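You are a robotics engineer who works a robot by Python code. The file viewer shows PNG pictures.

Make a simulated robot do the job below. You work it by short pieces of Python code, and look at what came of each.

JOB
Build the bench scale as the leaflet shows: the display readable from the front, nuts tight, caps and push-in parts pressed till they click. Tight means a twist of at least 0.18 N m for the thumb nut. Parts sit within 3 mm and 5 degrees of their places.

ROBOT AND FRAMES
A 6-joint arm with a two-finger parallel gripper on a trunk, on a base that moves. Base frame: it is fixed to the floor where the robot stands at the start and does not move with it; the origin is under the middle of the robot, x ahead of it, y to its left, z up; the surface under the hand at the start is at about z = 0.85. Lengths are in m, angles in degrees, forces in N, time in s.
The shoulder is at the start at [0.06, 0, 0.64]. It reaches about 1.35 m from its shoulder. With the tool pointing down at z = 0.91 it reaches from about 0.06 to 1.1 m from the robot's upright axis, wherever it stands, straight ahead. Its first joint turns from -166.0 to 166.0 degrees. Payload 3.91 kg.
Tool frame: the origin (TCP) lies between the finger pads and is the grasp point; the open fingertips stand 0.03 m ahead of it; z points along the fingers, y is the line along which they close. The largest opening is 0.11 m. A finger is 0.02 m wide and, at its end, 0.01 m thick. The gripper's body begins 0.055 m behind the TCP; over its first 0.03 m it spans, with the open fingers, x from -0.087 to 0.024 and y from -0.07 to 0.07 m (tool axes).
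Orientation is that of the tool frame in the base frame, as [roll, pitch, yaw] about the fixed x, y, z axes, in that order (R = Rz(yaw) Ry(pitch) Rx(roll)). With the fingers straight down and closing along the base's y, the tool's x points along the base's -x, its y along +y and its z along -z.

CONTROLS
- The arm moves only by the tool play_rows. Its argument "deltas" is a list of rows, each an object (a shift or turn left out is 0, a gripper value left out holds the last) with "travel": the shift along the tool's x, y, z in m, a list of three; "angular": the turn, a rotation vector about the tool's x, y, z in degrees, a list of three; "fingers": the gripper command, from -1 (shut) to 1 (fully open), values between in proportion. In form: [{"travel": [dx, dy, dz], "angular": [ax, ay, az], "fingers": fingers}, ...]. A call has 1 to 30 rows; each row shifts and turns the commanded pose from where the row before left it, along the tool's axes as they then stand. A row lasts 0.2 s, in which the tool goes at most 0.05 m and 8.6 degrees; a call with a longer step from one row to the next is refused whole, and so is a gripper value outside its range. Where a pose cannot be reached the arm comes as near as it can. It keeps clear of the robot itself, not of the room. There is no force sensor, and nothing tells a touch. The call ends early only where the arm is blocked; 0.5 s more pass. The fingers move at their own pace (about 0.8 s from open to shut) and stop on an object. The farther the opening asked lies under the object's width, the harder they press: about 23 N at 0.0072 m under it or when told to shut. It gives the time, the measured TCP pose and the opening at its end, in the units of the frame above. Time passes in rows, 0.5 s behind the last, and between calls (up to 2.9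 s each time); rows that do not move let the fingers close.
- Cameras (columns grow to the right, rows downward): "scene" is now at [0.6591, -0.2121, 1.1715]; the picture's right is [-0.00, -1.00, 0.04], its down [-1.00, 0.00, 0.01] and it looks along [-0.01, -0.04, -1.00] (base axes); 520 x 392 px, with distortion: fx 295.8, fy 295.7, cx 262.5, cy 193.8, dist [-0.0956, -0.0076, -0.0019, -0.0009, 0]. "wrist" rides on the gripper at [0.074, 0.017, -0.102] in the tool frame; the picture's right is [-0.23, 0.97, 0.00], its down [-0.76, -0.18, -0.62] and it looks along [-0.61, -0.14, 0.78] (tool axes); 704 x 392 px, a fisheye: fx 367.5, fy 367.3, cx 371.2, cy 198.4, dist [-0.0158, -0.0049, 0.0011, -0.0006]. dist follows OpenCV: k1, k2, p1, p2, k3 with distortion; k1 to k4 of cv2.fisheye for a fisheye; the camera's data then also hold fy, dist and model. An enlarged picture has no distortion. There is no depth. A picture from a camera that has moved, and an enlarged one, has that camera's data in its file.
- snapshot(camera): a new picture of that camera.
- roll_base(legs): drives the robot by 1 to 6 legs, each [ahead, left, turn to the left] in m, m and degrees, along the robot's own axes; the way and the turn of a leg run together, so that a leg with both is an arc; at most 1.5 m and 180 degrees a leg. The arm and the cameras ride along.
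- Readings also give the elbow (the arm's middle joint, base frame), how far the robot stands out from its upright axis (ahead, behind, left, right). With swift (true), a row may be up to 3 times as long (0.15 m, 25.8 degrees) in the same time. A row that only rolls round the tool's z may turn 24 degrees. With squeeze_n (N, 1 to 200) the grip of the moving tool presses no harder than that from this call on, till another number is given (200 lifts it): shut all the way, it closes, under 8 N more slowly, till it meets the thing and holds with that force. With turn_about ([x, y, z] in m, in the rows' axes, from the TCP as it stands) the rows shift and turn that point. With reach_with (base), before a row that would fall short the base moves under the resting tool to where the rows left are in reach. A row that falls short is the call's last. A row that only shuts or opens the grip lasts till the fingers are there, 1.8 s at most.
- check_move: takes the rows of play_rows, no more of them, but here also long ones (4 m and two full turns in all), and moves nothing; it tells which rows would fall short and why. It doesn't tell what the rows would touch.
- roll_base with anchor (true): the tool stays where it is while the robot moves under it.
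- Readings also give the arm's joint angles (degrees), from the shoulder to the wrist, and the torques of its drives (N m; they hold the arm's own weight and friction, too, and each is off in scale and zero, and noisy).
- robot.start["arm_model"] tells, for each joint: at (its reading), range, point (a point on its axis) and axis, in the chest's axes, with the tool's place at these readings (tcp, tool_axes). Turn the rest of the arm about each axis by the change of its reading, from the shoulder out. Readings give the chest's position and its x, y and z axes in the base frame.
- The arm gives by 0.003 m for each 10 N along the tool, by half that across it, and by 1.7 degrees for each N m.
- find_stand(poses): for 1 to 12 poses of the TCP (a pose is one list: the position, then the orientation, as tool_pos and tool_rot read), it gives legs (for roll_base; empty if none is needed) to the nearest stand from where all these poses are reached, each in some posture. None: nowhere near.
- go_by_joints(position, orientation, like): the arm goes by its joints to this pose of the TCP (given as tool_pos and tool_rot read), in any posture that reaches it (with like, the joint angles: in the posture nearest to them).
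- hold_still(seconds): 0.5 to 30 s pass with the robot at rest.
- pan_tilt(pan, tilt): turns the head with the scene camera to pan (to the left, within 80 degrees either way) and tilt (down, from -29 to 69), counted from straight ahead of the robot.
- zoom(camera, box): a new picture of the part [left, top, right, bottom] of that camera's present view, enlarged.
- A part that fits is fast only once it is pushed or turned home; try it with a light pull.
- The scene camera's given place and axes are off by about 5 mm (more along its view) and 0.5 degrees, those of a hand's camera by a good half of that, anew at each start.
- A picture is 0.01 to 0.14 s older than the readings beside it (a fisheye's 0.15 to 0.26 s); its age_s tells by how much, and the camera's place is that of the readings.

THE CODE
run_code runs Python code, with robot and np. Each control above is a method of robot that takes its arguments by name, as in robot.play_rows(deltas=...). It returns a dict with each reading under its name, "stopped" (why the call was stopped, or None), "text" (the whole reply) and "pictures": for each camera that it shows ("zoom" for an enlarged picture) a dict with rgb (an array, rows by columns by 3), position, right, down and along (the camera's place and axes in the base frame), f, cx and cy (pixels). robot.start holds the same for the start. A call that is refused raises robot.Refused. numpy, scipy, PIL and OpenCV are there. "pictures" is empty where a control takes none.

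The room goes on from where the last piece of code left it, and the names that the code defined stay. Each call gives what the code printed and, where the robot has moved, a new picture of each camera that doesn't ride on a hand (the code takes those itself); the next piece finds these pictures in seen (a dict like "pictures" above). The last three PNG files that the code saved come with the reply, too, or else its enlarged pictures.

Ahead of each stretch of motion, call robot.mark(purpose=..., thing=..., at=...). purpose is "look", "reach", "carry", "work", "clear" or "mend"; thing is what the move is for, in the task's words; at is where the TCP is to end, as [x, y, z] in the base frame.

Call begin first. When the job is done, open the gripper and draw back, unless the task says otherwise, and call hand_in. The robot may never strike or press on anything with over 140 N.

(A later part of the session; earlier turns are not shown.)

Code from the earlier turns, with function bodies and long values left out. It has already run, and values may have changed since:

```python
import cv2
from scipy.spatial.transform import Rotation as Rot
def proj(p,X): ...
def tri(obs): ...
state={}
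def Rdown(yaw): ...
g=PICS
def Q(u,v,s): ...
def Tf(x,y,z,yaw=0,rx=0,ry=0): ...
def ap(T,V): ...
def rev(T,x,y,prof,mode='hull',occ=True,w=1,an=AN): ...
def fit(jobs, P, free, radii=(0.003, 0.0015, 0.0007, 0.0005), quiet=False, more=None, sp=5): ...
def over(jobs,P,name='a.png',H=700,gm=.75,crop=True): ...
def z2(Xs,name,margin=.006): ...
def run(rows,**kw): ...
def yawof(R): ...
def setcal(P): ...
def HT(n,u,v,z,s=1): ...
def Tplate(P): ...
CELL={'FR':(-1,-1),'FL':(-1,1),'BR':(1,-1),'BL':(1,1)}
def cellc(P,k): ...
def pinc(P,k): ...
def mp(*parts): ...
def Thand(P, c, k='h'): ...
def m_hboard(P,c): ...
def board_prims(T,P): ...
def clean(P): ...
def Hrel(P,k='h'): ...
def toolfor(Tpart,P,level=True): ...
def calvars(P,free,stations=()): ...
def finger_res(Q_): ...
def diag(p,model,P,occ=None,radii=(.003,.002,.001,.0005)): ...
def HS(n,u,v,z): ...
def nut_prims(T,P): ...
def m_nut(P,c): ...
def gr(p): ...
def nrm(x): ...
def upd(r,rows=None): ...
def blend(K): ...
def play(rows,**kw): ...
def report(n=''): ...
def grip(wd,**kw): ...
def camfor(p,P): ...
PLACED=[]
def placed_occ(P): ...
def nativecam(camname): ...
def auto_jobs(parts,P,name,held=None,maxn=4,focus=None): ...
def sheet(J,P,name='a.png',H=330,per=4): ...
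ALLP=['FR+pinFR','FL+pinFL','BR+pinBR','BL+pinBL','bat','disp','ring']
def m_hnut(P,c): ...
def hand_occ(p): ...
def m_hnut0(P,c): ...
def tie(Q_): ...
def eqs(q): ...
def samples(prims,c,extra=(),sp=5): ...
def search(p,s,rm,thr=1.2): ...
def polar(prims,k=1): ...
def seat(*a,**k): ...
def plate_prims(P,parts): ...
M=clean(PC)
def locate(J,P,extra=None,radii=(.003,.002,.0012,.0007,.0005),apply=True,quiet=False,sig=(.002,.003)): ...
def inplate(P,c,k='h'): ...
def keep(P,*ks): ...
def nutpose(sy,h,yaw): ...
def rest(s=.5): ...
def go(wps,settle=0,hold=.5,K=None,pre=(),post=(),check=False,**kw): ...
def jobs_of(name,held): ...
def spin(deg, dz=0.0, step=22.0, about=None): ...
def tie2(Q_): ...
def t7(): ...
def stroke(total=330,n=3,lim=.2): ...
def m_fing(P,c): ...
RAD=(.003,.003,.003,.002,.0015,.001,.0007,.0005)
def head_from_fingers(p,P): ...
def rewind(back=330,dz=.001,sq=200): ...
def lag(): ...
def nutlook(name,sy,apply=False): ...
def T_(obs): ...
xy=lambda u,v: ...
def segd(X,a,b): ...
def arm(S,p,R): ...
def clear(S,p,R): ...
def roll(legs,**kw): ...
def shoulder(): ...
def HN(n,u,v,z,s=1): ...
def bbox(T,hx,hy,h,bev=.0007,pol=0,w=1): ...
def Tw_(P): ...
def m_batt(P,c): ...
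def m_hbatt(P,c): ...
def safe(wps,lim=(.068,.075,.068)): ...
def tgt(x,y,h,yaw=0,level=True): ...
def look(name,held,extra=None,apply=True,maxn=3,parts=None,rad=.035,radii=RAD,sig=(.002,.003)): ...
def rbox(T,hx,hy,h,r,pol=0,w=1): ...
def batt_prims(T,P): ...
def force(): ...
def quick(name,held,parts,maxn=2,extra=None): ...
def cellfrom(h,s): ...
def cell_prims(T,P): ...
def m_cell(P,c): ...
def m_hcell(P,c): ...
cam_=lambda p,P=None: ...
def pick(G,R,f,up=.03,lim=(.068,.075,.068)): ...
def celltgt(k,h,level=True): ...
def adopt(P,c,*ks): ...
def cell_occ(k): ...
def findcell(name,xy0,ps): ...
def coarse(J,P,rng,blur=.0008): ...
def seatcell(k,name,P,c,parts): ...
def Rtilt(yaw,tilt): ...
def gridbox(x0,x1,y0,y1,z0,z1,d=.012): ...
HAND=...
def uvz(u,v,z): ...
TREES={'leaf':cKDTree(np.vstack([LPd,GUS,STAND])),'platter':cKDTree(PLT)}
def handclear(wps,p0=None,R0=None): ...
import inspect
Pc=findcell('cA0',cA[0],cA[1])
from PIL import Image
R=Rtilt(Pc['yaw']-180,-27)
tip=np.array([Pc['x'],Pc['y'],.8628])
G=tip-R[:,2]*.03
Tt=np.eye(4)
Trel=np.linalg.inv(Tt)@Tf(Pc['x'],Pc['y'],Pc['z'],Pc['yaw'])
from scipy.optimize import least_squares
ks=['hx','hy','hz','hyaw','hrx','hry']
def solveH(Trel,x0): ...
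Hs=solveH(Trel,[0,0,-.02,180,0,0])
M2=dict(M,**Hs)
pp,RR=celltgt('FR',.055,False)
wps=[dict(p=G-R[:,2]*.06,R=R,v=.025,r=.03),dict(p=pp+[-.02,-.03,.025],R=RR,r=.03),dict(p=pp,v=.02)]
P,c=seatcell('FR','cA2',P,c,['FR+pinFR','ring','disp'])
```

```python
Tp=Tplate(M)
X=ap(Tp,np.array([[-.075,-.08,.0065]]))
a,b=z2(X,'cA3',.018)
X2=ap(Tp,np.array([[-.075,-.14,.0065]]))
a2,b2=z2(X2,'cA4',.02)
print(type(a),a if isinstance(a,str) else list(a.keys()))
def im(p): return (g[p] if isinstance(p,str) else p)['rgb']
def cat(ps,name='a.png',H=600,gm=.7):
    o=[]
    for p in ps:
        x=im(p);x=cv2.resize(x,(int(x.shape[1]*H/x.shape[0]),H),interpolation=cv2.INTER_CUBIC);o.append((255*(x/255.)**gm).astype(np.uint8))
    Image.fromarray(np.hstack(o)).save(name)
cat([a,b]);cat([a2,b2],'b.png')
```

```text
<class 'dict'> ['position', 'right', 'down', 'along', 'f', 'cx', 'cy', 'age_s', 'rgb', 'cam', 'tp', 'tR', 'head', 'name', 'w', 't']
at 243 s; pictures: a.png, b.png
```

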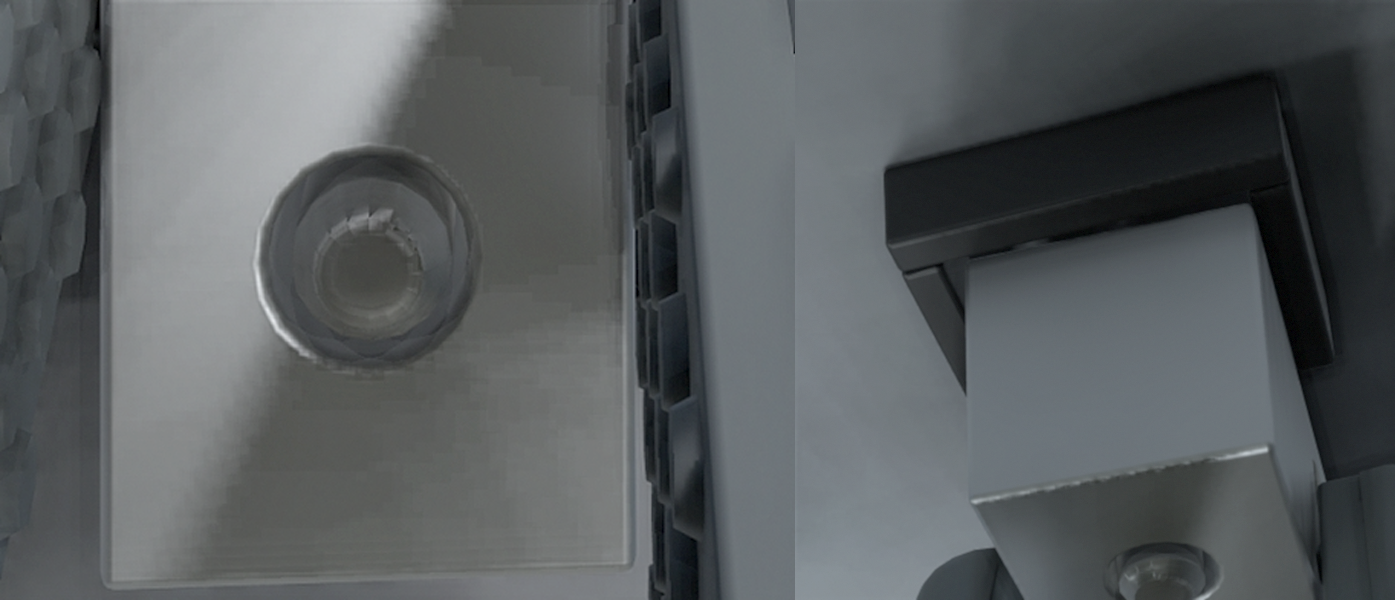

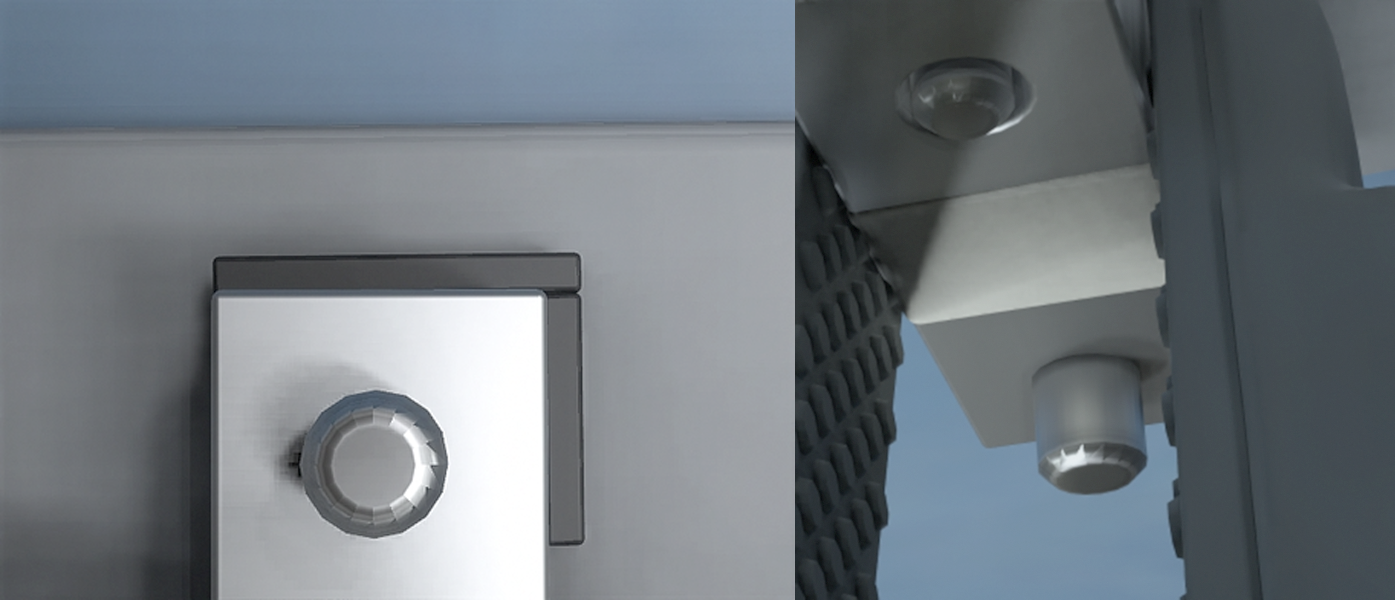

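```python
print([k for k in P if k not in M]);print({k:(v if np.isscalar(v) else '..') for k,v in c.items() if k not in('rgb',)}.keys())
def PP(p,P):
    return camfor(p,P)
cb=camfor(b,P);ca=camfor(a,P)
Th=Thand(P,cb)
def draw(p,cam,segs,name,H=900,gm=.6):
    x=p['rgb'];s=H/x.shape[0];x=cv2.resize(x,None,fx=s,fy=s,interpolation=cv2.INTER_CUBIC);x=(255*(x/255.)**gm).astype(np.uint8).copy()
    for V,col in segs:
        U=(proj(cam,V).reshape(-1,2)+.5)*s-.5
        for u in U: cv2.circle(x,(int(round(u[0])),int(round(u[1]))),1,col,-1)
    Image.fromarray(x).save(name)
def loop(V,n=40):
    V=np.array(V,float);return np.vstack([np.linspace(V[i],V[(i+1)%len(V)],n) for i in range(len(V))])
L,W=M['CL'],M['CW'];ix,iy=M['chx_']-M['wt'],M['chy_']-M['wt']
segs=[(ap(Th,loop([[L,W,z],[L,-W,z],[L-.02,-W,z],[L-.02,W,z]])),(255,0,255)) for z in(0,-.02)]
segs+=[(ap(Tp,loop([[-.075+ix,-.11+iy,.0065],[-.075-ix,-.11+iy,.0065],[-.075-ix,-.11+iy-.02,.0065],[-.075+ix,-.11+iy-.02,.0065]])),(0,255,0))]
draw(b,cb,segs,'a.png')
```

```text
['_ht', '_hp', 'st243.2_0', 'st243.2_1', 'st243.2_2', 'st243.2_3', 'st243.2_4', 'st243.2_5', '_sd']
dict_keys(['position', 'right', 'down', 'along', 'f', 'cx', 'cy', 'age_s', 'cam', 'tp', 'tR', 'head', 'name', 'w', 't'])
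at 243 s; pictures: a.png
```

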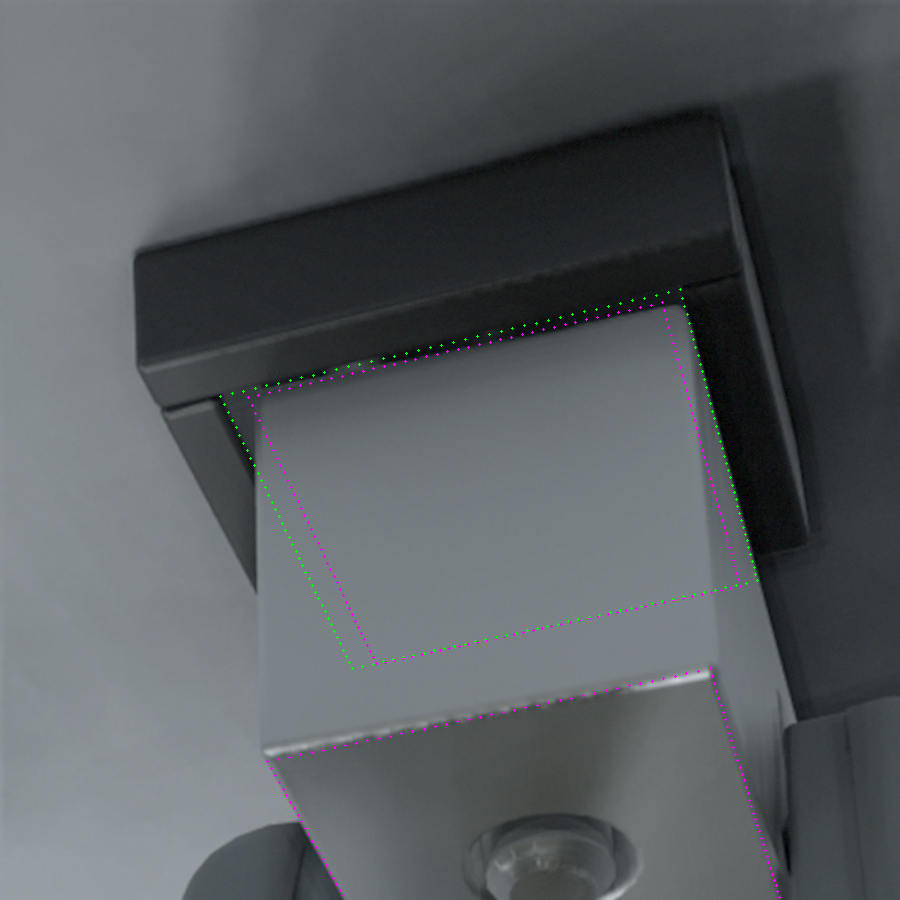

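```python
robot.mark(purpose='mend',thing='fourth load cell',at=[float(x) for x in state['p']+[0,0,.01]])
dx=Tp[:3,0]
go([dict(p=state['p']+[0,0,.0095]-dx*.0008,v=.006)],K=0);print(force())
P,c=look('cA5',m_hcell,apply=False,rad=.042,parts=['FR+pinFR','ring','disp'],extra=dict(hx=.002,hy=.0005,hz=.002,hyaw=.5,hry=1,hrx=1))
a,b=z2(X,'cA6',.018)
cb=camfor(b,P);Th=Thand(P,cb)
segs=[(ap(Th,loop([[L,W,z],[L,-W,z],[L-.02,-W,z],[L-.02,W,z]])),(255,0,255)) for z in(0,-.02)]
segs+=[(ap(Tp,loop([[-.075+ix,-.11+iy,.0065],[-.075-ix,-.11+iy,.0065],[-.075-ix,-.11+iy-.02,.0065],[-.075+ix,-.11+iy-.02,.0065]])),(0,255,0))]
draw(b,cb,segs,'b.png')
```

```text
t 244.8 rows 2 cmd [ 0.6928 -0.2064  0.9072] yaw -85.9 read-cmd mm [0.5 1.7 0.7] deg [-0.01  0.19 -0.31] w 0.0196 q [21.6, -2.2, 0.0, 111.9, -28.1, 61.0, 76.2] tq [0.58, -20.78, 0.12, -21.25, -0.54, -0.44, -0.07]
-1.2
ht=-0.0238(0.0262) hp=0.1548(0.0179) hx=0.0034(0.0001) hy=-0.0001(0.0001) hz=-0.0234(0.0001) hyaw=180.1189(0.1603) hry=-28.1720(0.2217) hrx=-0.3274(0.6514)
cA5s_FR+pinFR n=66 med=0.05mm  cA5s_ring n=222 med=0.07mm  cA5w_disp n=284 med=0.04mm  cA5w_FR+pinFR n=226 med=0.14mm  cA5w_ring n=272 med=0.08mm  cA5zs n=226 med=0.06mm  cA5zw n=224 med=0.08mm
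hand correction mm [0.95 0.61 0.53] deg [ 0.06  0.01 -0.25] head -0.02 0.15
part in plate [-0.075  -0.1096  0.0286] [-0.28 -1.14 89.83]
at 245 s; pictures: scene, a.png, b.png
```

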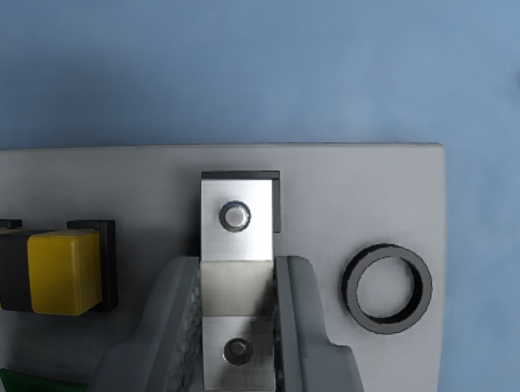

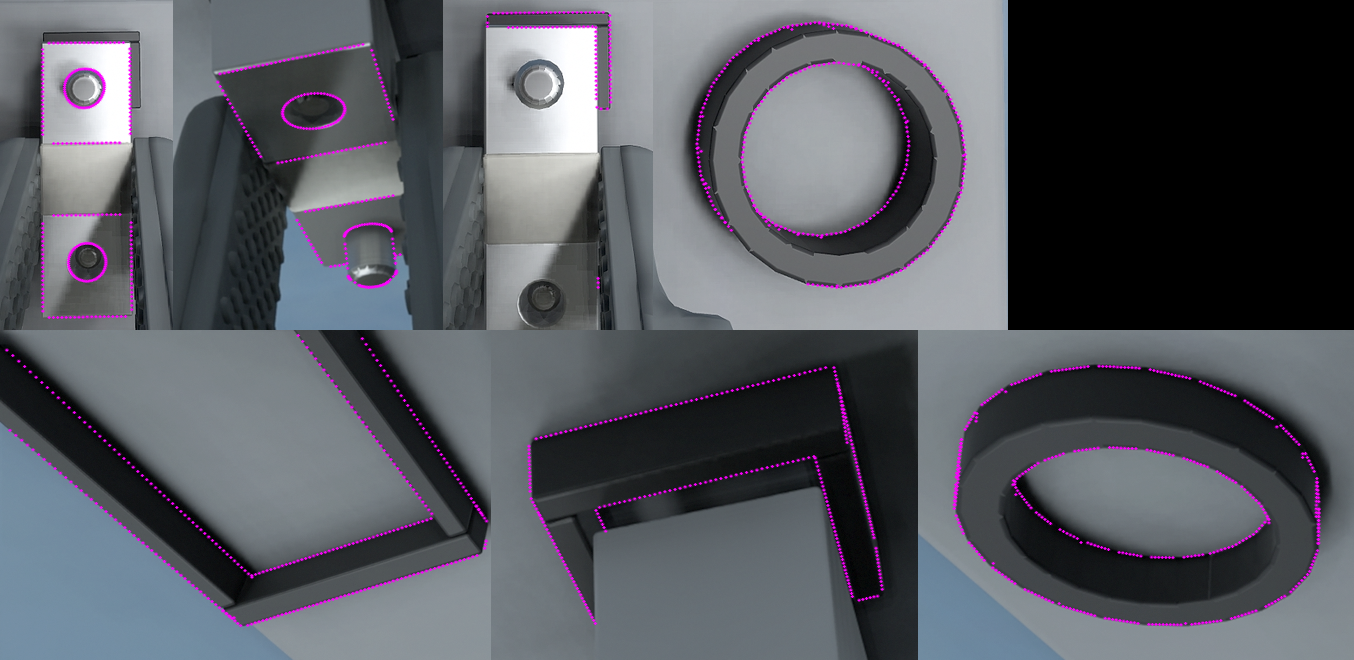

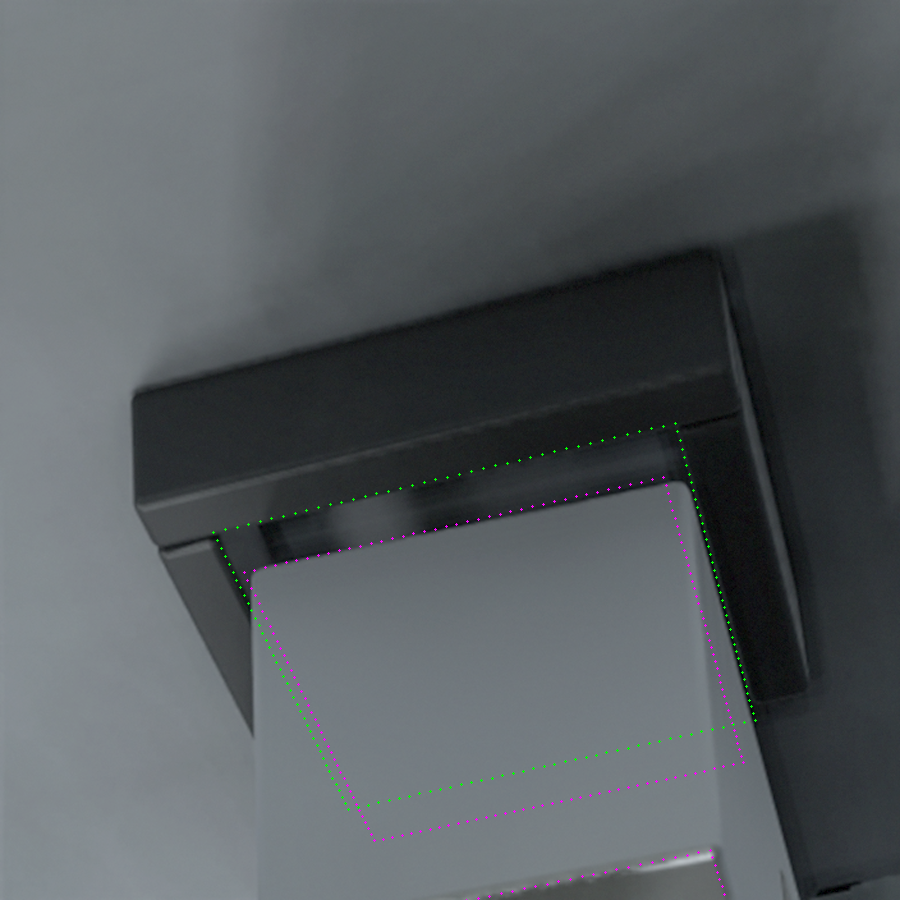

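```python
adopt(P,c,'hx','hy','hz','hyaw','hry')
P1,R1=tgt(-.0757,-.1100,.028,90,False)
print((P1-state['p'])*1e3)
go([dict(p=P1,R=R1,v=.003)],K=0);print(force())
P,c=look('cA7',m_hcell,apply=False,rad=.042,parts=['FR+pinFR','ring','disp'],extra=dict(hx=.002,hy=.0005,hz=.002,hyaw=.5,hry=1,hrx=1))
a,b=z2(X,'cA8',.018)
cb=camfor(b,P);Th=Thand(P,cb)
segs=[(ap(Th,loop([[L,W,z],[L,-W,z],[L-.02,-W,z],[L-.02,W,z]])),(255,0,255)) for z in(0,-.02)]
segs+=[(ap(Tp,loop([[-.075+ix,-.11+iy,.0065],[-.075-ix,-.11+iy,.0065],[-.075-ix,-.11+iy-.02,.0065],[-.075+ix,-.11+iy-.02,.0065]])),(0,255,0))]
draw(b,cb,segs,'b.png')
```

```text
[-0.7837 -0.0938 -0.8363]
t 246.1 rows 1 cmd [ 0.693  -0.2059  0.9069] yaw -86.0 read-cmd mm [ 0.3 -0.  -1. ] deg [-0.36  0.47  0.32] w 0.0196 q [21.2, -2.3, 0.0, 112.5, -29.7, 60.3, 77.0] tq [0.45, -20.57, 0.02, -20.82, -0.77, -0.16, -0.03]
-0.6
ht=-0.0058(0.0290) hp=0.1333(0.0177) hx=0.0034(0.0001) hy=-0.0001(0.0001) hz=-0.0235(0.0001) hyaw=180.1378(0.1700) hry=-28.2707(0.2223) hrx=-0.3762(0.6628)
cA7s_FR+pinFR n=112 med=0.08mm  cA7s_ring n=212 med=0.07mm  cA7w_disp n=292 med=0.04mm  cA7w_FR+pinFR n=235 med=0.10mm  cA7w_ring n=273 med=0.08mm  cA7zs n=225 med=0.05mm  cA7zw n=224 med=0.08mm
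hand correction mm [ 0.24 -0.07 -0.19] deg [-0.01  0.03  0.18] head -0.01 0.13
part in plate [-0.0754 -0.1101  0.0277] [-0.33 -0.09 90.19]
at 246 s; pictures: scene, a.png, b.png
```

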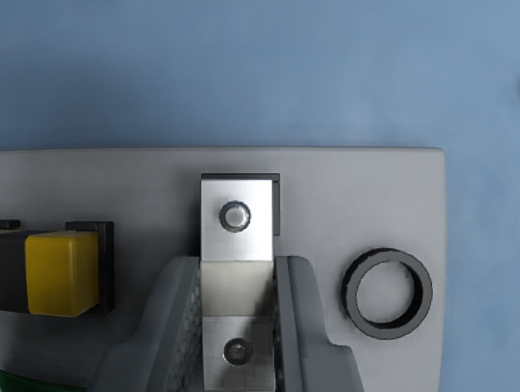

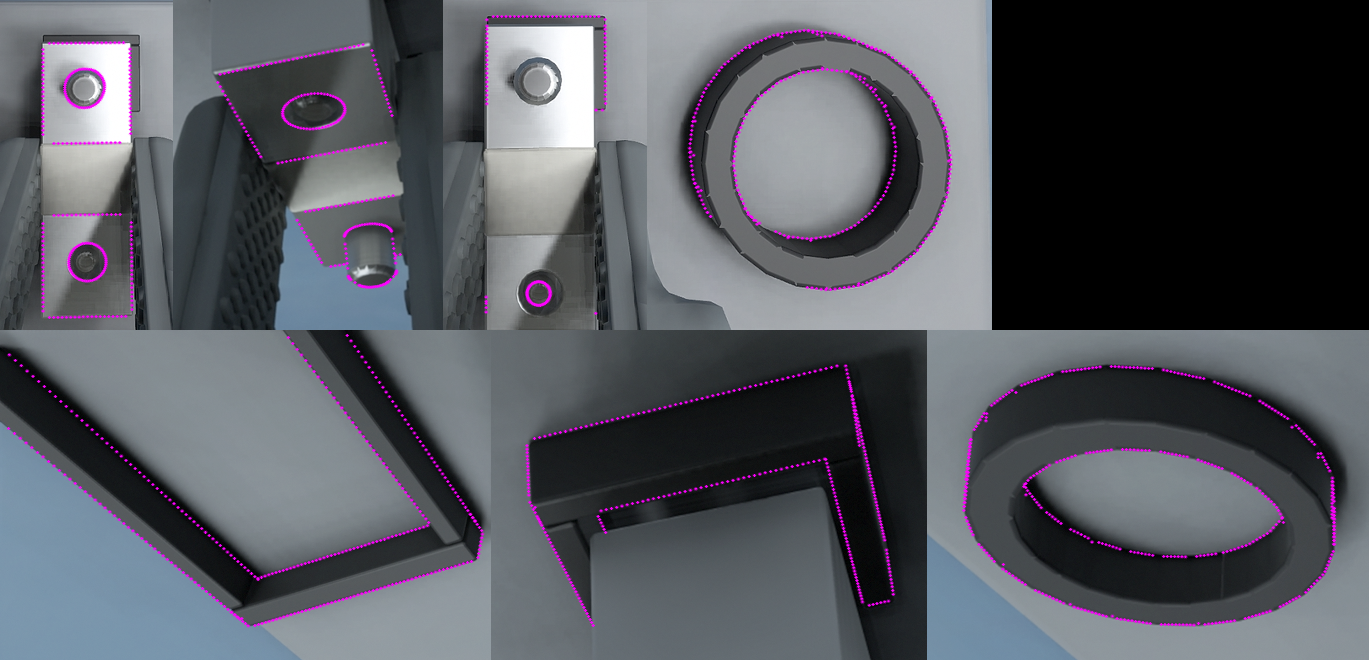

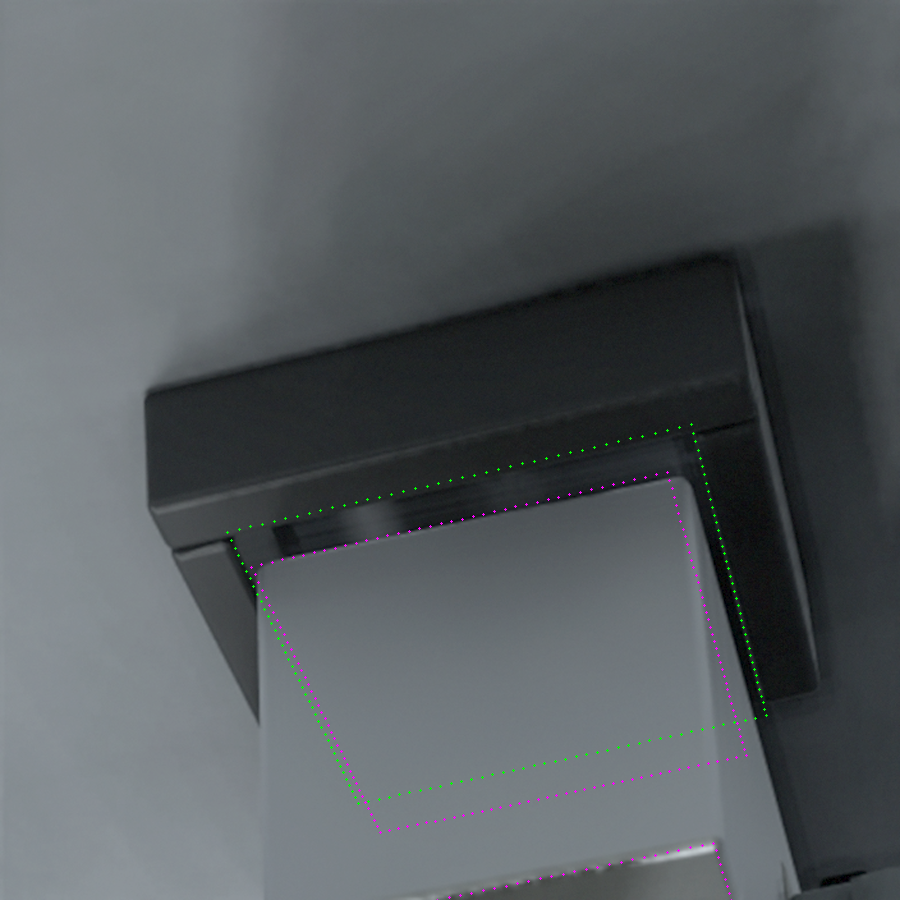

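```python
adopt(P,c,'hx','hy','hz','hyaw','hry')
robot.mark(purpose='carry',thing='fourth load cell',at=[float(x) for x in state['p']-[0,0,.008]])
go([dict(p=state['p']-[0,0,.0102],v=.003)],K=0);print('force',force())
P,c=quick('cA9',m_hcell,['FR+pinFR','ring','disp'])
```

```text
t 247.6 rows 4 cmd [ 0.6932 -0.2059  0.8965] yaw -85.8 read-cmd mm [1.7 1.  3.2] deg [-0.23  0.18  0.19] w 0.0193 q [21.1, -2.1, 0.0, 113.2, -30.0, 59.6, 77.6] tq [-0.14, -16.0, 0.3, -15.56, 0.27, 0.12, -0.07]
force 7.7
ht=0.0048(0.0327) hp=0.1608(0.0210) hx=0.0035(0.0001) hy=-0.0001(0.0001) hz=-0.0234(0.0001) hyaw=180.0760(0.1676) hry=-28.4537(0.1911) hrx=-0.0299(0.2813)
cA9s_FR+pinFR n=174 med=0.09mm  cA9s_ring n=200 med=0.07mm  cA9w_disp n=277 med=0.31mm  cA9w_FR+pinFR n=331 med=0.09mm  cA9zs n=238 med=0.08mm  cA9zw n=245 med=0.06mm
hand correction mm [-0.01  0.67  2.16] deg [0.03 0.04 0.12] head 0.0 0.16
part in plate [-0.0753 -0.1095  0.0198] [ 0.02 -0.3  90.26]
at 248 s; pictures: scene, a.png
```

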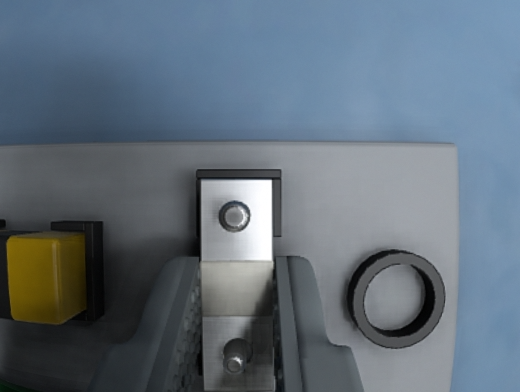

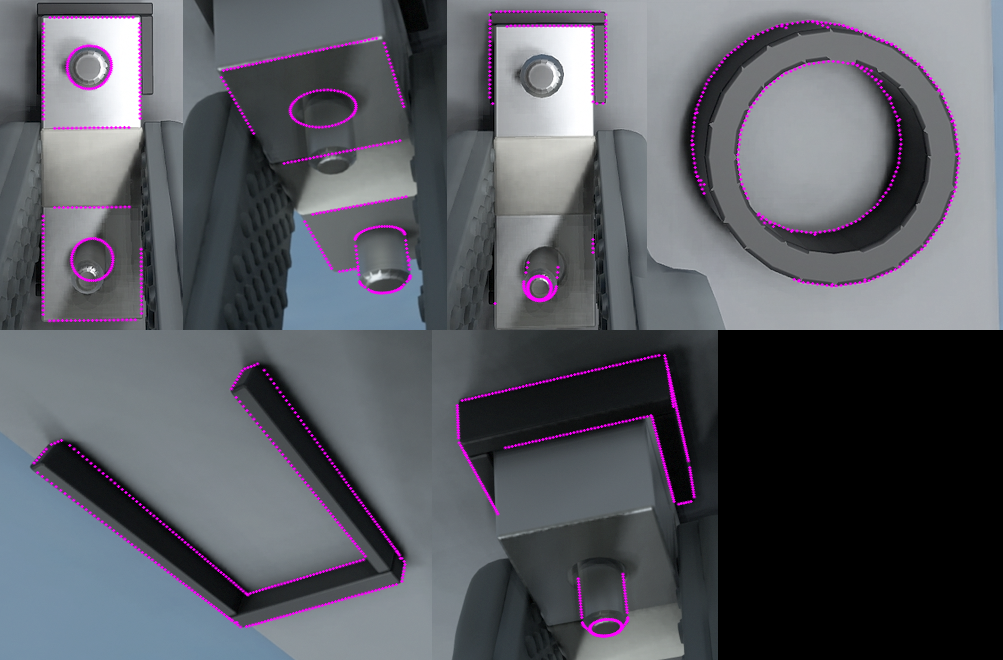

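```python
CAPS=[(0.563,-0.300),(0.484,-0.152),(0.41,-0.26),(0.69,-0.50)]
YW=-20
H1=np.array([*CAPS[0],.94])
p0=state['p'].copy()
wps=[dict(p=p0+[0,0,.05],R=state['R'],v=.025,r=.025),dict(p=[.62,-.25,.965],R=Rdown(-45),f=.036,r=.03),dict(p=H1,R=Rdown(YW),v=.025)]
handclear(wps);safe(wps)
handclear([dict(p=H1-[0,0,.057])],H1,Rdown(YW))
print(HAND.keys(),TREES.keys())
```

```text
13 {'body/leaf': 61, 'fing/table': 35}
clearance mm [126. 454. 231.]
3 {'body/leaf': 68, 'head/table': 52, 'fing/table': 2}
dict_keys(['body', 'head', 'cam', 'fing']) dict_keys(['leaf', 'platter'])
at 248 s; pictures: none, as the robot has not moved
```

```python
robot.mark(purpose='clear',thing='front right load cell',at=[float(x) for x in p0+[0,0,.05]])
grip(.032);PLACED.append(cell_occ('FR'));LEVEL=True
robot.mark(purpose='reach',thing='first red cap',at=[float(x) for x in H1])
go(wps)
a,b=z2([[*CAPS[0],.857]],'r1z',.022)
cat([a,b])
```

```text
t 248.5 grip cmd [ 0.6932 -0.2059  0.8965] yaw -85.8 read-cmd mm [ 1.1  1.1 -0. ] deg [-0.22  0.09 -0.16] w 0.0326 q [21.2, -2.1, 0.0, 113.4, -30.0, 59.3, 78.0] tq [1.39, -20.33, 0.09, -20.81, -0.64, -0.13, -0.05]
t 252.2 rows 13 cmd [ 0.563 -0.3    0.94 ] yaw -20.0 read-cmd mm [ 0.8  1.5 -1. ] deg [-0.38  0.14 -0.3 ] w 0.036 q [44.8, -3.6, 0.0, 107.6, -0.3, 75.6, -24.6] tq [0.48, -18.9, -0.35, -20.16, -0.05, -0.08, -0.01]
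at 252 s; pictures: scene, a.png
```

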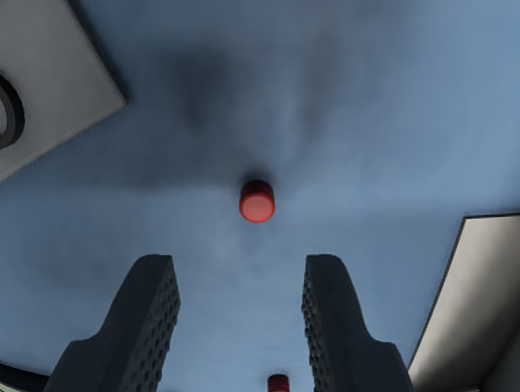

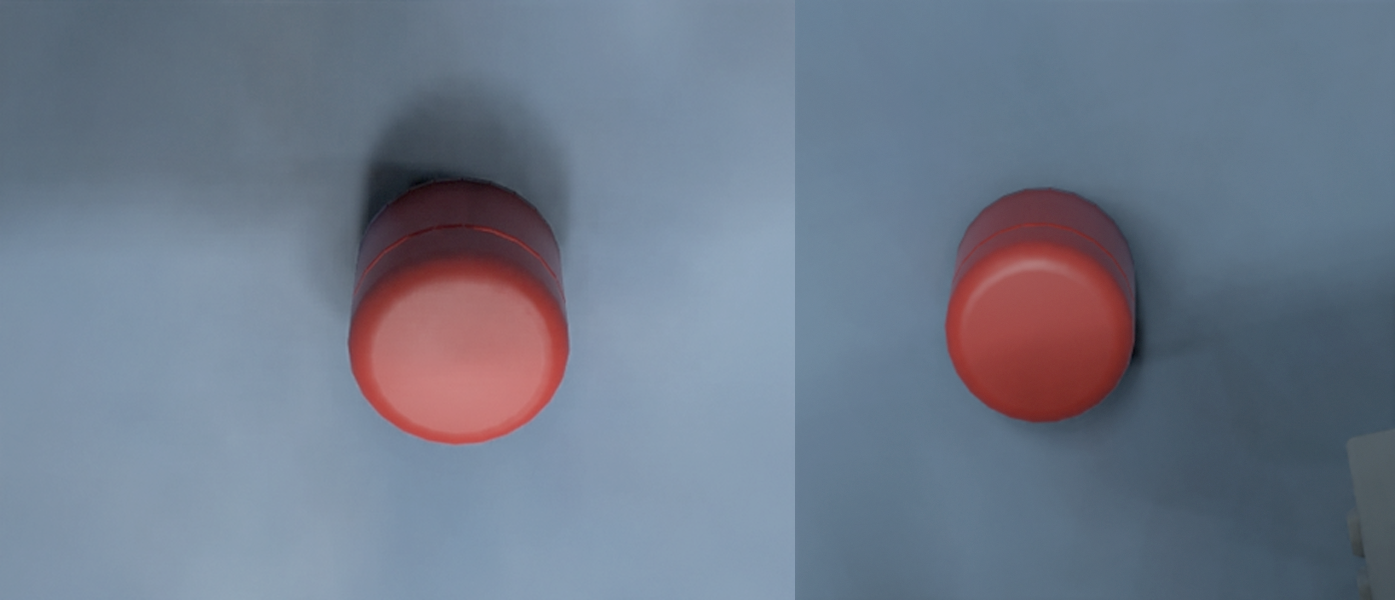

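```python
def round_prims(T,P,k,pol=0):
    R_,H_,F_=P[k+'R'],P[k+'H'],P[k+'F']
    prof=[(R_-.0003,-H_),(R_,-H_+.0003)]+[(R_-F_+F_*np.cos(t),-F_+F_*np.sin(t)) for t in np.linspace(0,np.pi/2,5)]
    q=rev(T,0,0,prof);q['pol']=pol
    return [q]
def m_cap(P,c): return round_prims(Tw_(P),P,'r',2)
def m_hcap(P,c): return round_prims(Thand(P,c),P,'r',2)
M.update(rR=.008,rH=.018,rF=.002)
Jc=[(a,m_cap),(b,m_cap)]
X_,e_=tri([(cam_(a),Q(458,350,600/a['rgb'].shape[0])),(cam_(b),Q(1040-795,335,600/b['rgb'].shape[0]))]);print(X_,e_)
Pc=dict(M,x=X_[0],y=X_[1],z=X_[2],yaw=0)
Pc=clean(fit(Jc,Pc,dict(x=.003,y=.003,z=.003,rR=.002,rH=.005,rF=.001,ht=.05,hp=.1),radii=(.003,.002,.0015,.001,.0007,.0005)))
over(Jc,Pc,H=500)
```

```text
[ 0.5601 -0.3038  0.8623] [array([-2.3, -0.4]), array([-3.6,  0.4])]
x=0.5601(0.0001) y=-0.3036(0.0001) z=0.8637(0.0008) rR=0.0079(0.0001) rH=0.0141(0.0008) rF=0.0019(0.0009) ht=0.0007(0.0496) hp=0.0224(0.0273)
r1zs n=76 med=0.03mm  r1zw n=142 med=0.03mm
at 252 s; pictures: a.png
```

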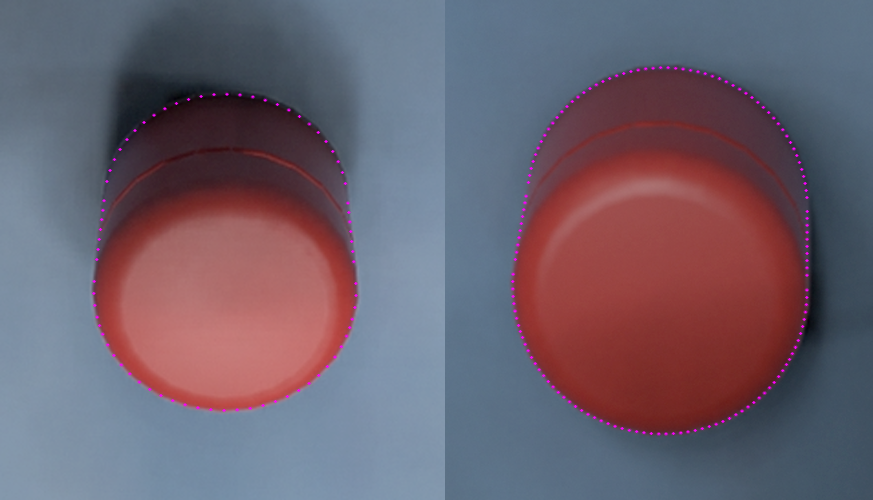

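```python
M.update(rR=.00795,rH=.014,rF=.002)
print(ALLP)
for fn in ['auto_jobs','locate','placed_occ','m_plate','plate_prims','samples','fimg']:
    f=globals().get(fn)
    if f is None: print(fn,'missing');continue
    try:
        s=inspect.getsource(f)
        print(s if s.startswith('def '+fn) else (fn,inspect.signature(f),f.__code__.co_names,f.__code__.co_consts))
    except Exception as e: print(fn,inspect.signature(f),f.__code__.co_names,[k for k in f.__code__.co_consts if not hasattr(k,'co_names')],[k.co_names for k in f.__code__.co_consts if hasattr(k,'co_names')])
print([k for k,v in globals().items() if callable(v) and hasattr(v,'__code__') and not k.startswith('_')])
```

```text
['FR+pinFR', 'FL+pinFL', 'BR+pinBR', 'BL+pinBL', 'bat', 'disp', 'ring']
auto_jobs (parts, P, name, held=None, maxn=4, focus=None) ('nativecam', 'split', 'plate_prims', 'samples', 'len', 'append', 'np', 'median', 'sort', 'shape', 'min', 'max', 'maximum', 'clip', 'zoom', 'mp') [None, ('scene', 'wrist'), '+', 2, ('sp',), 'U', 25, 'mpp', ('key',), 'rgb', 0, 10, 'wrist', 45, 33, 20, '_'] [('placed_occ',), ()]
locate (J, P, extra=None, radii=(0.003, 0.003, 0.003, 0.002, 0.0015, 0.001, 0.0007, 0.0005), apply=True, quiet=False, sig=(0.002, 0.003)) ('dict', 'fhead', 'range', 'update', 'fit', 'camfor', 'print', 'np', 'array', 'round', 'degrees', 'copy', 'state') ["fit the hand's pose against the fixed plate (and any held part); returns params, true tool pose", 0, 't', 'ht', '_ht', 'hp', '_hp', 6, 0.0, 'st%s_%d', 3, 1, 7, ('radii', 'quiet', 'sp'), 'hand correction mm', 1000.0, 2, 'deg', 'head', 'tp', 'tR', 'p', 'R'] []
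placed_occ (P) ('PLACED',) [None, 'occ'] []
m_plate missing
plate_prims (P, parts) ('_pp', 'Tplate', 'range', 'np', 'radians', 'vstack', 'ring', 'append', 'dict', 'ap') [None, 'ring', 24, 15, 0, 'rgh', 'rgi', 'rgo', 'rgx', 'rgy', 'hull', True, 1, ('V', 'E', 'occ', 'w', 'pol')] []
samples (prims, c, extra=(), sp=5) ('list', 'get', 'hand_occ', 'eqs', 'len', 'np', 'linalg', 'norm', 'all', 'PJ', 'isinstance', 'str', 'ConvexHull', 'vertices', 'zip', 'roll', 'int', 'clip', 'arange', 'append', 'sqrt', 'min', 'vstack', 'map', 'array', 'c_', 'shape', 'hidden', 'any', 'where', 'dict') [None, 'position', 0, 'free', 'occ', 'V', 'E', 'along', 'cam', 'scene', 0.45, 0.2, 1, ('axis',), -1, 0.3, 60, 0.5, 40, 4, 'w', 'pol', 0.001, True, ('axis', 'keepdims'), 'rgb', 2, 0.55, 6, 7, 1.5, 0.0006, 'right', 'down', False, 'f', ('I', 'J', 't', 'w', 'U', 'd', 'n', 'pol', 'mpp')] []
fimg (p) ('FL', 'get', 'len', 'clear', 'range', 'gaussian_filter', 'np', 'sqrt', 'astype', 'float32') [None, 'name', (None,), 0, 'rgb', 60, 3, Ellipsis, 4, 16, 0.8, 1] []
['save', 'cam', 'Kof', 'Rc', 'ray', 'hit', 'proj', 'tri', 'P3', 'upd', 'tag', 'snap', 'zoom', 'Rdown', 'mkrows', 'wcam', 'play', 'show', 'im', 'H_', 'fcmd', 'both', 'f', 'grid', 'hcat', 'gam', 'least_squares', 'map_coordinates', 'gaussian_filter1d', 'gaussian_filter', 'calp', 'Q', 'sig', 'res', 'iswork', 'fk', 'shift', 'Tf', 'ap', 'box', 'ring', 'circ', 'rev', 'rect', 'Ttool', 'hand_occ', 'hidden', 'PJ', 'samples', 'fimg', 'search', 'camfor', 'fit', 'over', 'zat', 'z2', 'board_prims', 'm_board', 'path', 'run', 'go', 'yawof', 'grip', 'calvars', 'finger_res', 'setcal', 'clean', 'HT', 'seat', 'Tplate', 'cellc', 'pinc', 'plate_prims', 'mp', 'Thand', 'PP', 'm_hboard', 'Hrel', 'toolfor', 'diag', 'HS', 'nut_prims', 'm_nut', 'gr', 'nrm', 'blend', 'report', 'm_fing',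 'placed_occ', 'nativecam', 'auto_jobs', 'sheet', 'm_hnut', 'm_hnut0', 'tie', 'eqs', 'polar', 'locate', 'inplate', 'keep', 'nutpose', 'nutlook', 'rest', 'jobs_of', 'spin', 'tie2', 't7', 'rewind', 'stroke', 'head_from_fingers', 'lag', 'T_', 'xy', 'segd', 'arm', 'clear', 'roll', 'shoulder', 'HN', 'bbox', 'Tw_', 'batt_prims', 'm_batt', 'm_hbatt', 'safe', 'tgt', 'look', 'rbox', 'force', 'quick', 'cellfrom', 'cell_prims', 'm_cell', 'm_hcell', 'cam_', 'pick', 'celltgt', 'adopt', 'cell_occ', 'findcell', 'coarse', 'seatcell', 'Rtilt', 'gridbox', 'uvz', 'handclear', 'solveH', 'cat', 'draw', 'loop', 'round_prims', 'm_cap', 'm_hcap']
at 252 s; pictures: none, as the robot has not moved
```

```python
def pickround(Pc,yaw,depth,f,thing):
    R=Rdown(yaw);G=np.array([Pc['x'],Pc['y'],Pc['z']-depth+.03])
    robot.mark(purpose='reach',thing=thing,at=[float(x) for x in G])
    pick(G,R,f)
    M.update(hx=0.,hy=0.,hz=depth-.03,hyaw=0.,hrx=0.,hry=0.);return G,R
def tgtr(x,y,h,yaw):
    R=Rdown(yaw);X=ap(Tplate(M),np.array([[x,y,h]]))[0]
    return X-R@Hrel(M)[:3,3],R
G,R=pickround(Pc,YW,.009,.032,'first red cap')
pp,RR=tgtr(*pinc(M,'FR'),.058,YW)
wps=[dict(p=G+[0,0,.055],R=R,v=.025,r=.035),dict(p=pp+[-.01,-.01,.008],R=RR,r=.015),dict(p=pp,v=.02)]
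handclear(wps);safe(wps)
robot.mark(purpose='carry',thing='first red cap',at=[float(x) for x in pp])
go(wps)
EXR=dict(hx=.002,hy=.0003,hz=.0015,hry=1,hrx=.3)
P,c=look('r1a',m_hcap,extra=EXR,apply=False,rad=.02,parts=['FR+pinFR','ring','disp','bat'])
print(pinc(M,'FR'))
```

```text
clearance mm [122. 451. 230.]
t 253.3 rows 3 cmd [ 0.5601 -0.3036  0.8847] yaw -20.0 read-cmd mm [ 0.8 -0.3  0.1] deg [-0.41  0.04 -0.3 ] w 0.0324 q [45.4, -2.3, 0.0, 112.1, -0.3, 69.9, -25.2] tq [0.33, -20.71, 0.24, -20.18, -0.1, -0.17, -0.15]
t 253.8 grip cmd [ 0.5601 -0.3036  0.8847] yaw -20.0 read-cmd mm [ 1.   0.  -0.1] deg [-0.38  0.14 -0.3 ] w 0.0147 q [45.4, -2.3, 0.0, 112.1, -0.3, 70.0, -25.2] tq [0.25, -19.46, -0.11, -20.09, 0.05, 0.0, -0.01]
7 {'body/leaf': 66, 'fing/table': 26}
clearance mm [121. 443. 217.]
t 256.4 rows 7 cmd [ 0.6933 -0.2019  0.9389] yaw -20.0 read-cmd mm [0.2 0.7 0.8] deg [-0.38  0.14 -0.3 ] w 0.0147 q [29.3, 0.8, 0.0, 102.9, -0.3, 76.2, -9.1] tq [0.38, -23.15, -0.48, -20.06, -0.06, -0.11, -0.14]
ht=-0.1020(0.0215) hp=-0.0459(0.0159) hx=-0.0001(0.0002) hy=0.0001(0.0001) hz=-0.0208(0.0001) hry=-0.1402(0.9577) hrx=0.0024(0.2961)
r1as_bat n=152 med=0.02mm  r1as_FR+pinFR n=201 med=0.10mm  r1as_ring n=95 med=0.05mm  r1aw_ring n=328 med=0.05mm  r1aw_FR+pinFR n=234 med=0.06mm  r1azs n=41 med=0.04mm  r1azw n=40 med=0.09mm
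hand correction mm [-0.37 -0.39  0.68] deg [ 0.   -0.08 -0.17] head -0.1 -0.05
part in plate [-0.0754 -0.0921  0.0592] [ -0.09  -0.21 -24.41]
(-0.075, -0.092)
at 256 s; pictures: scene, a.png
```

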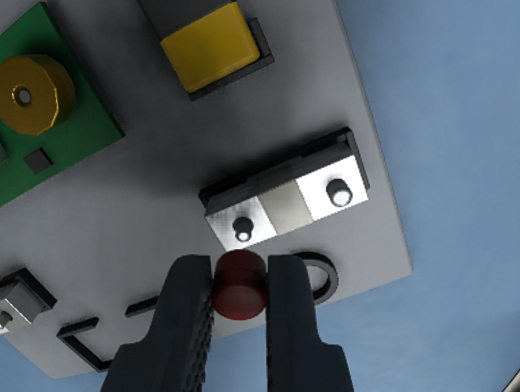

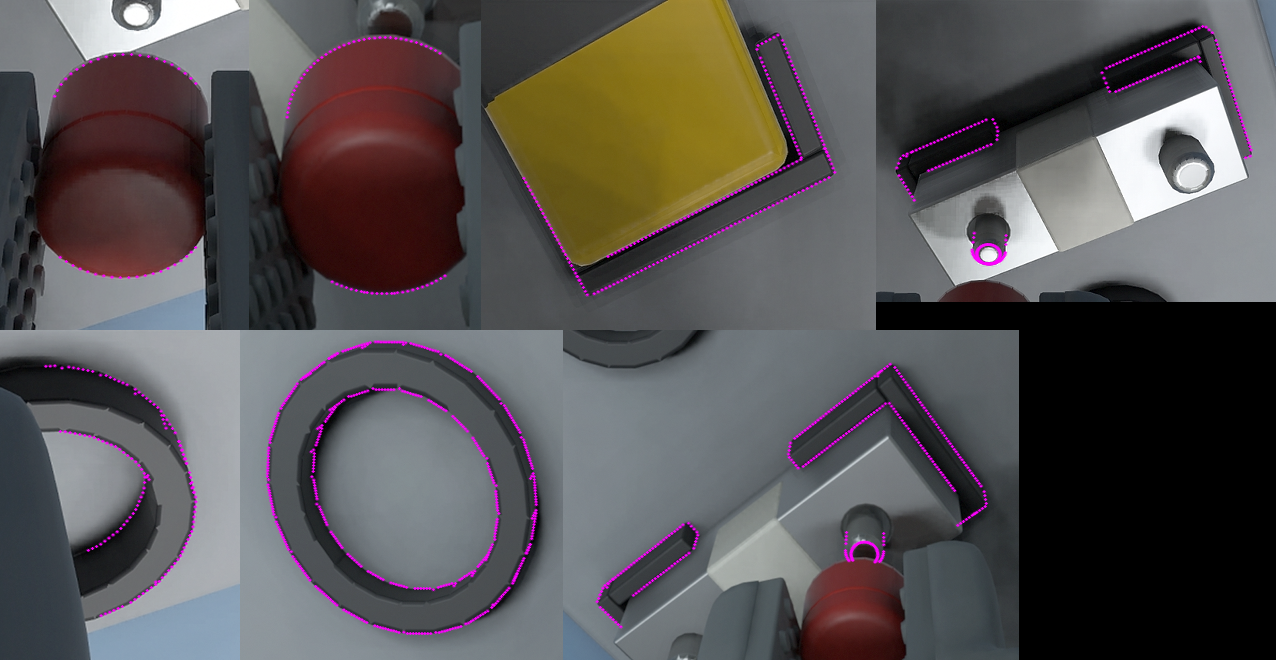

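```python
def pre(name,x,y,h,yaw,P,c,held,parts,rad=.02):
    adopt(P,c,'hx','hy','hz');globals()['tq0']=np.array(state['tq'])
    P1,R1=tgtr(x,y,h+.008,yaw);P2,_=tgtr(x,y,h,yaw)
    go([dict(p=P1,R=R1,v=.006,r=.002),dict(p=P2,v=.006)],K=0)
    return look(name,held,extra=EXR,apply=False,rad=rad,parts=parts)
PT=['FR+pinFR','ring','disp','bat']
P,c=pre('r1b',*pinc(M,'FR'),.044,YW,P,c,m_hcap,PT);print(force())
```

```text
t 257.9 rows 3 cmd [ 0.6933 -0.202   0.9246] yaw -20.0 read-cmd mm [ 0.5  0.2 -0. ] deg [-0.21  0.29  0.2 ] w 0.0147 q [29.2, 1.0, 0.0, 104.3, -0.3, 74.6, -9.6] tq [0.88, -23.2, -0.14, -20.26, -0.05, -0.18, -0.08]
ht=-0.0782(0.0229) hp=0.0372(0.0177) hx=-0.0001(0.0002) hy=-0.0001(0.0001) hz=-0.0208(0.0001) hry=-0.1902(0.9472) hrx=-0.0212(0.2957)
r1bs_bat n=141 med=0.04mm  r1bs_FR+pinFR n=111 med=0.04mm  r1bs_ring n=91 med=0.06mm  r1bw_ring n=338 med=0.04mm  r1bw_FR+pinFR n=163 med=0.05mm  r1bzs n=42 med=0.03mm  r1bzw n=40 med=0.07mm
hand correction mm [-0.64  0.75 -0.56] deg [-0.01 -0.02  0.19] head -0.08 0.04
part in plate [-0.0756 -0.0913  0.0434] [ -0.02  -0.21 -23.96]
-0.2
at 258 s; pictures: scene, a.png
```

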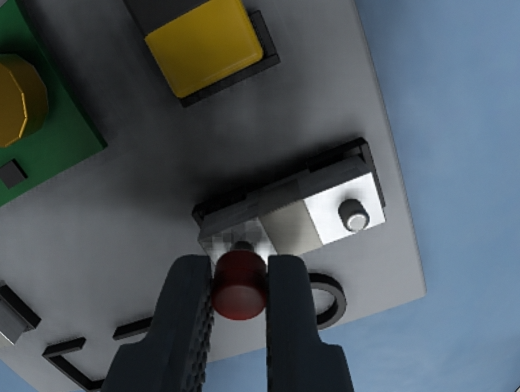

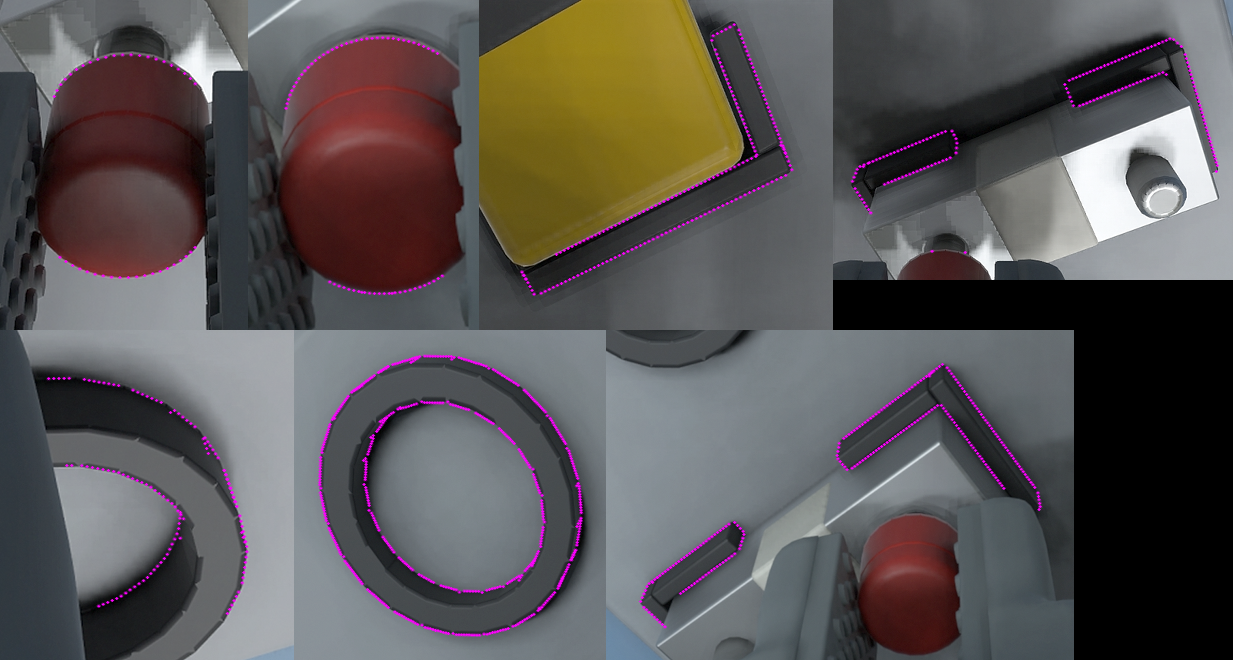

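```python
def insert(name,x,y,hs,over_,yaw,P,c,held,parts,gain=.75,rad=.02):
    e=inplate(P,c)[0];adopt(P,c,'hx','hy','hz')
    xx,yy=e[0]+(x-e[0])*gain,e[1]+(y-e[1])*gain
    P1,R1=tgtr(xx,yy,e[2]-.0005,yaw);P2,_=tgtr(xx,yy,hs-over_,yaw)
    go([dict(p=P1,R=R1,v=.002,r=0),dict(p=P2,v=.004)],K=0);print('force',force())
    return look(name,held,extra=EXR,apply=False,rad=rad,parts=parts,maxn=2,sig=(.004,.003),radii=(.006,.004)+RAD)
robot.mark(purpose='work',thing='first red cap',at=[float(x) for x in tgtr(*pinc(M,'FR'),.0337,YW)[0]])
P,c=insert('r1c',*pinc(M,'FR'),.0337,.003,YW,P,c,m_hcap,PT)
```

```text
t 259.4 rows 4 cmd [ 0.6932 -0.2017  0.9114] yaw -20.0 read-cmd mm [1.1 0.2 2.9] deg [-0.21  0.29  0.2 ] w 0.0147 q [29.2, 1.4, 0.0, 105.0, -0.3, 73.7, -9.6] tq [-0.61, -18.25, -0.19, -16.94, 0.15, -0.51, 0.0]
force 7.1
ht=-0.1329(0.0285) hp=-0.0308(0.0286) hx=-0.0002(0.0002) hy=0.0000(0.0001) hz=-0.0207(0.0001) hry=-0.1744(0.9585) hrx=0.0117(0.2955)
r1cs_bat n=102 med=0.05mm  r1cs_FR+pinFR n=104 med=0.05mm  r1cw_ring n=323 med=0.04mm  r1cw_FR+pinFR n=157 med=0.03mm  r1czs n=42 med=0.05mm  r1czw n=40 med=0.08mm
hand correction mm [ 0.11 -0.31  3.43] deg [-0.02  0.03  0.22] head -0.13 -0.03
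part in plate [-0.0751 -0.092   0.0343] [ -0.02  -0.15 -23.92]
at 259 s; pictures: scene, a.png
```

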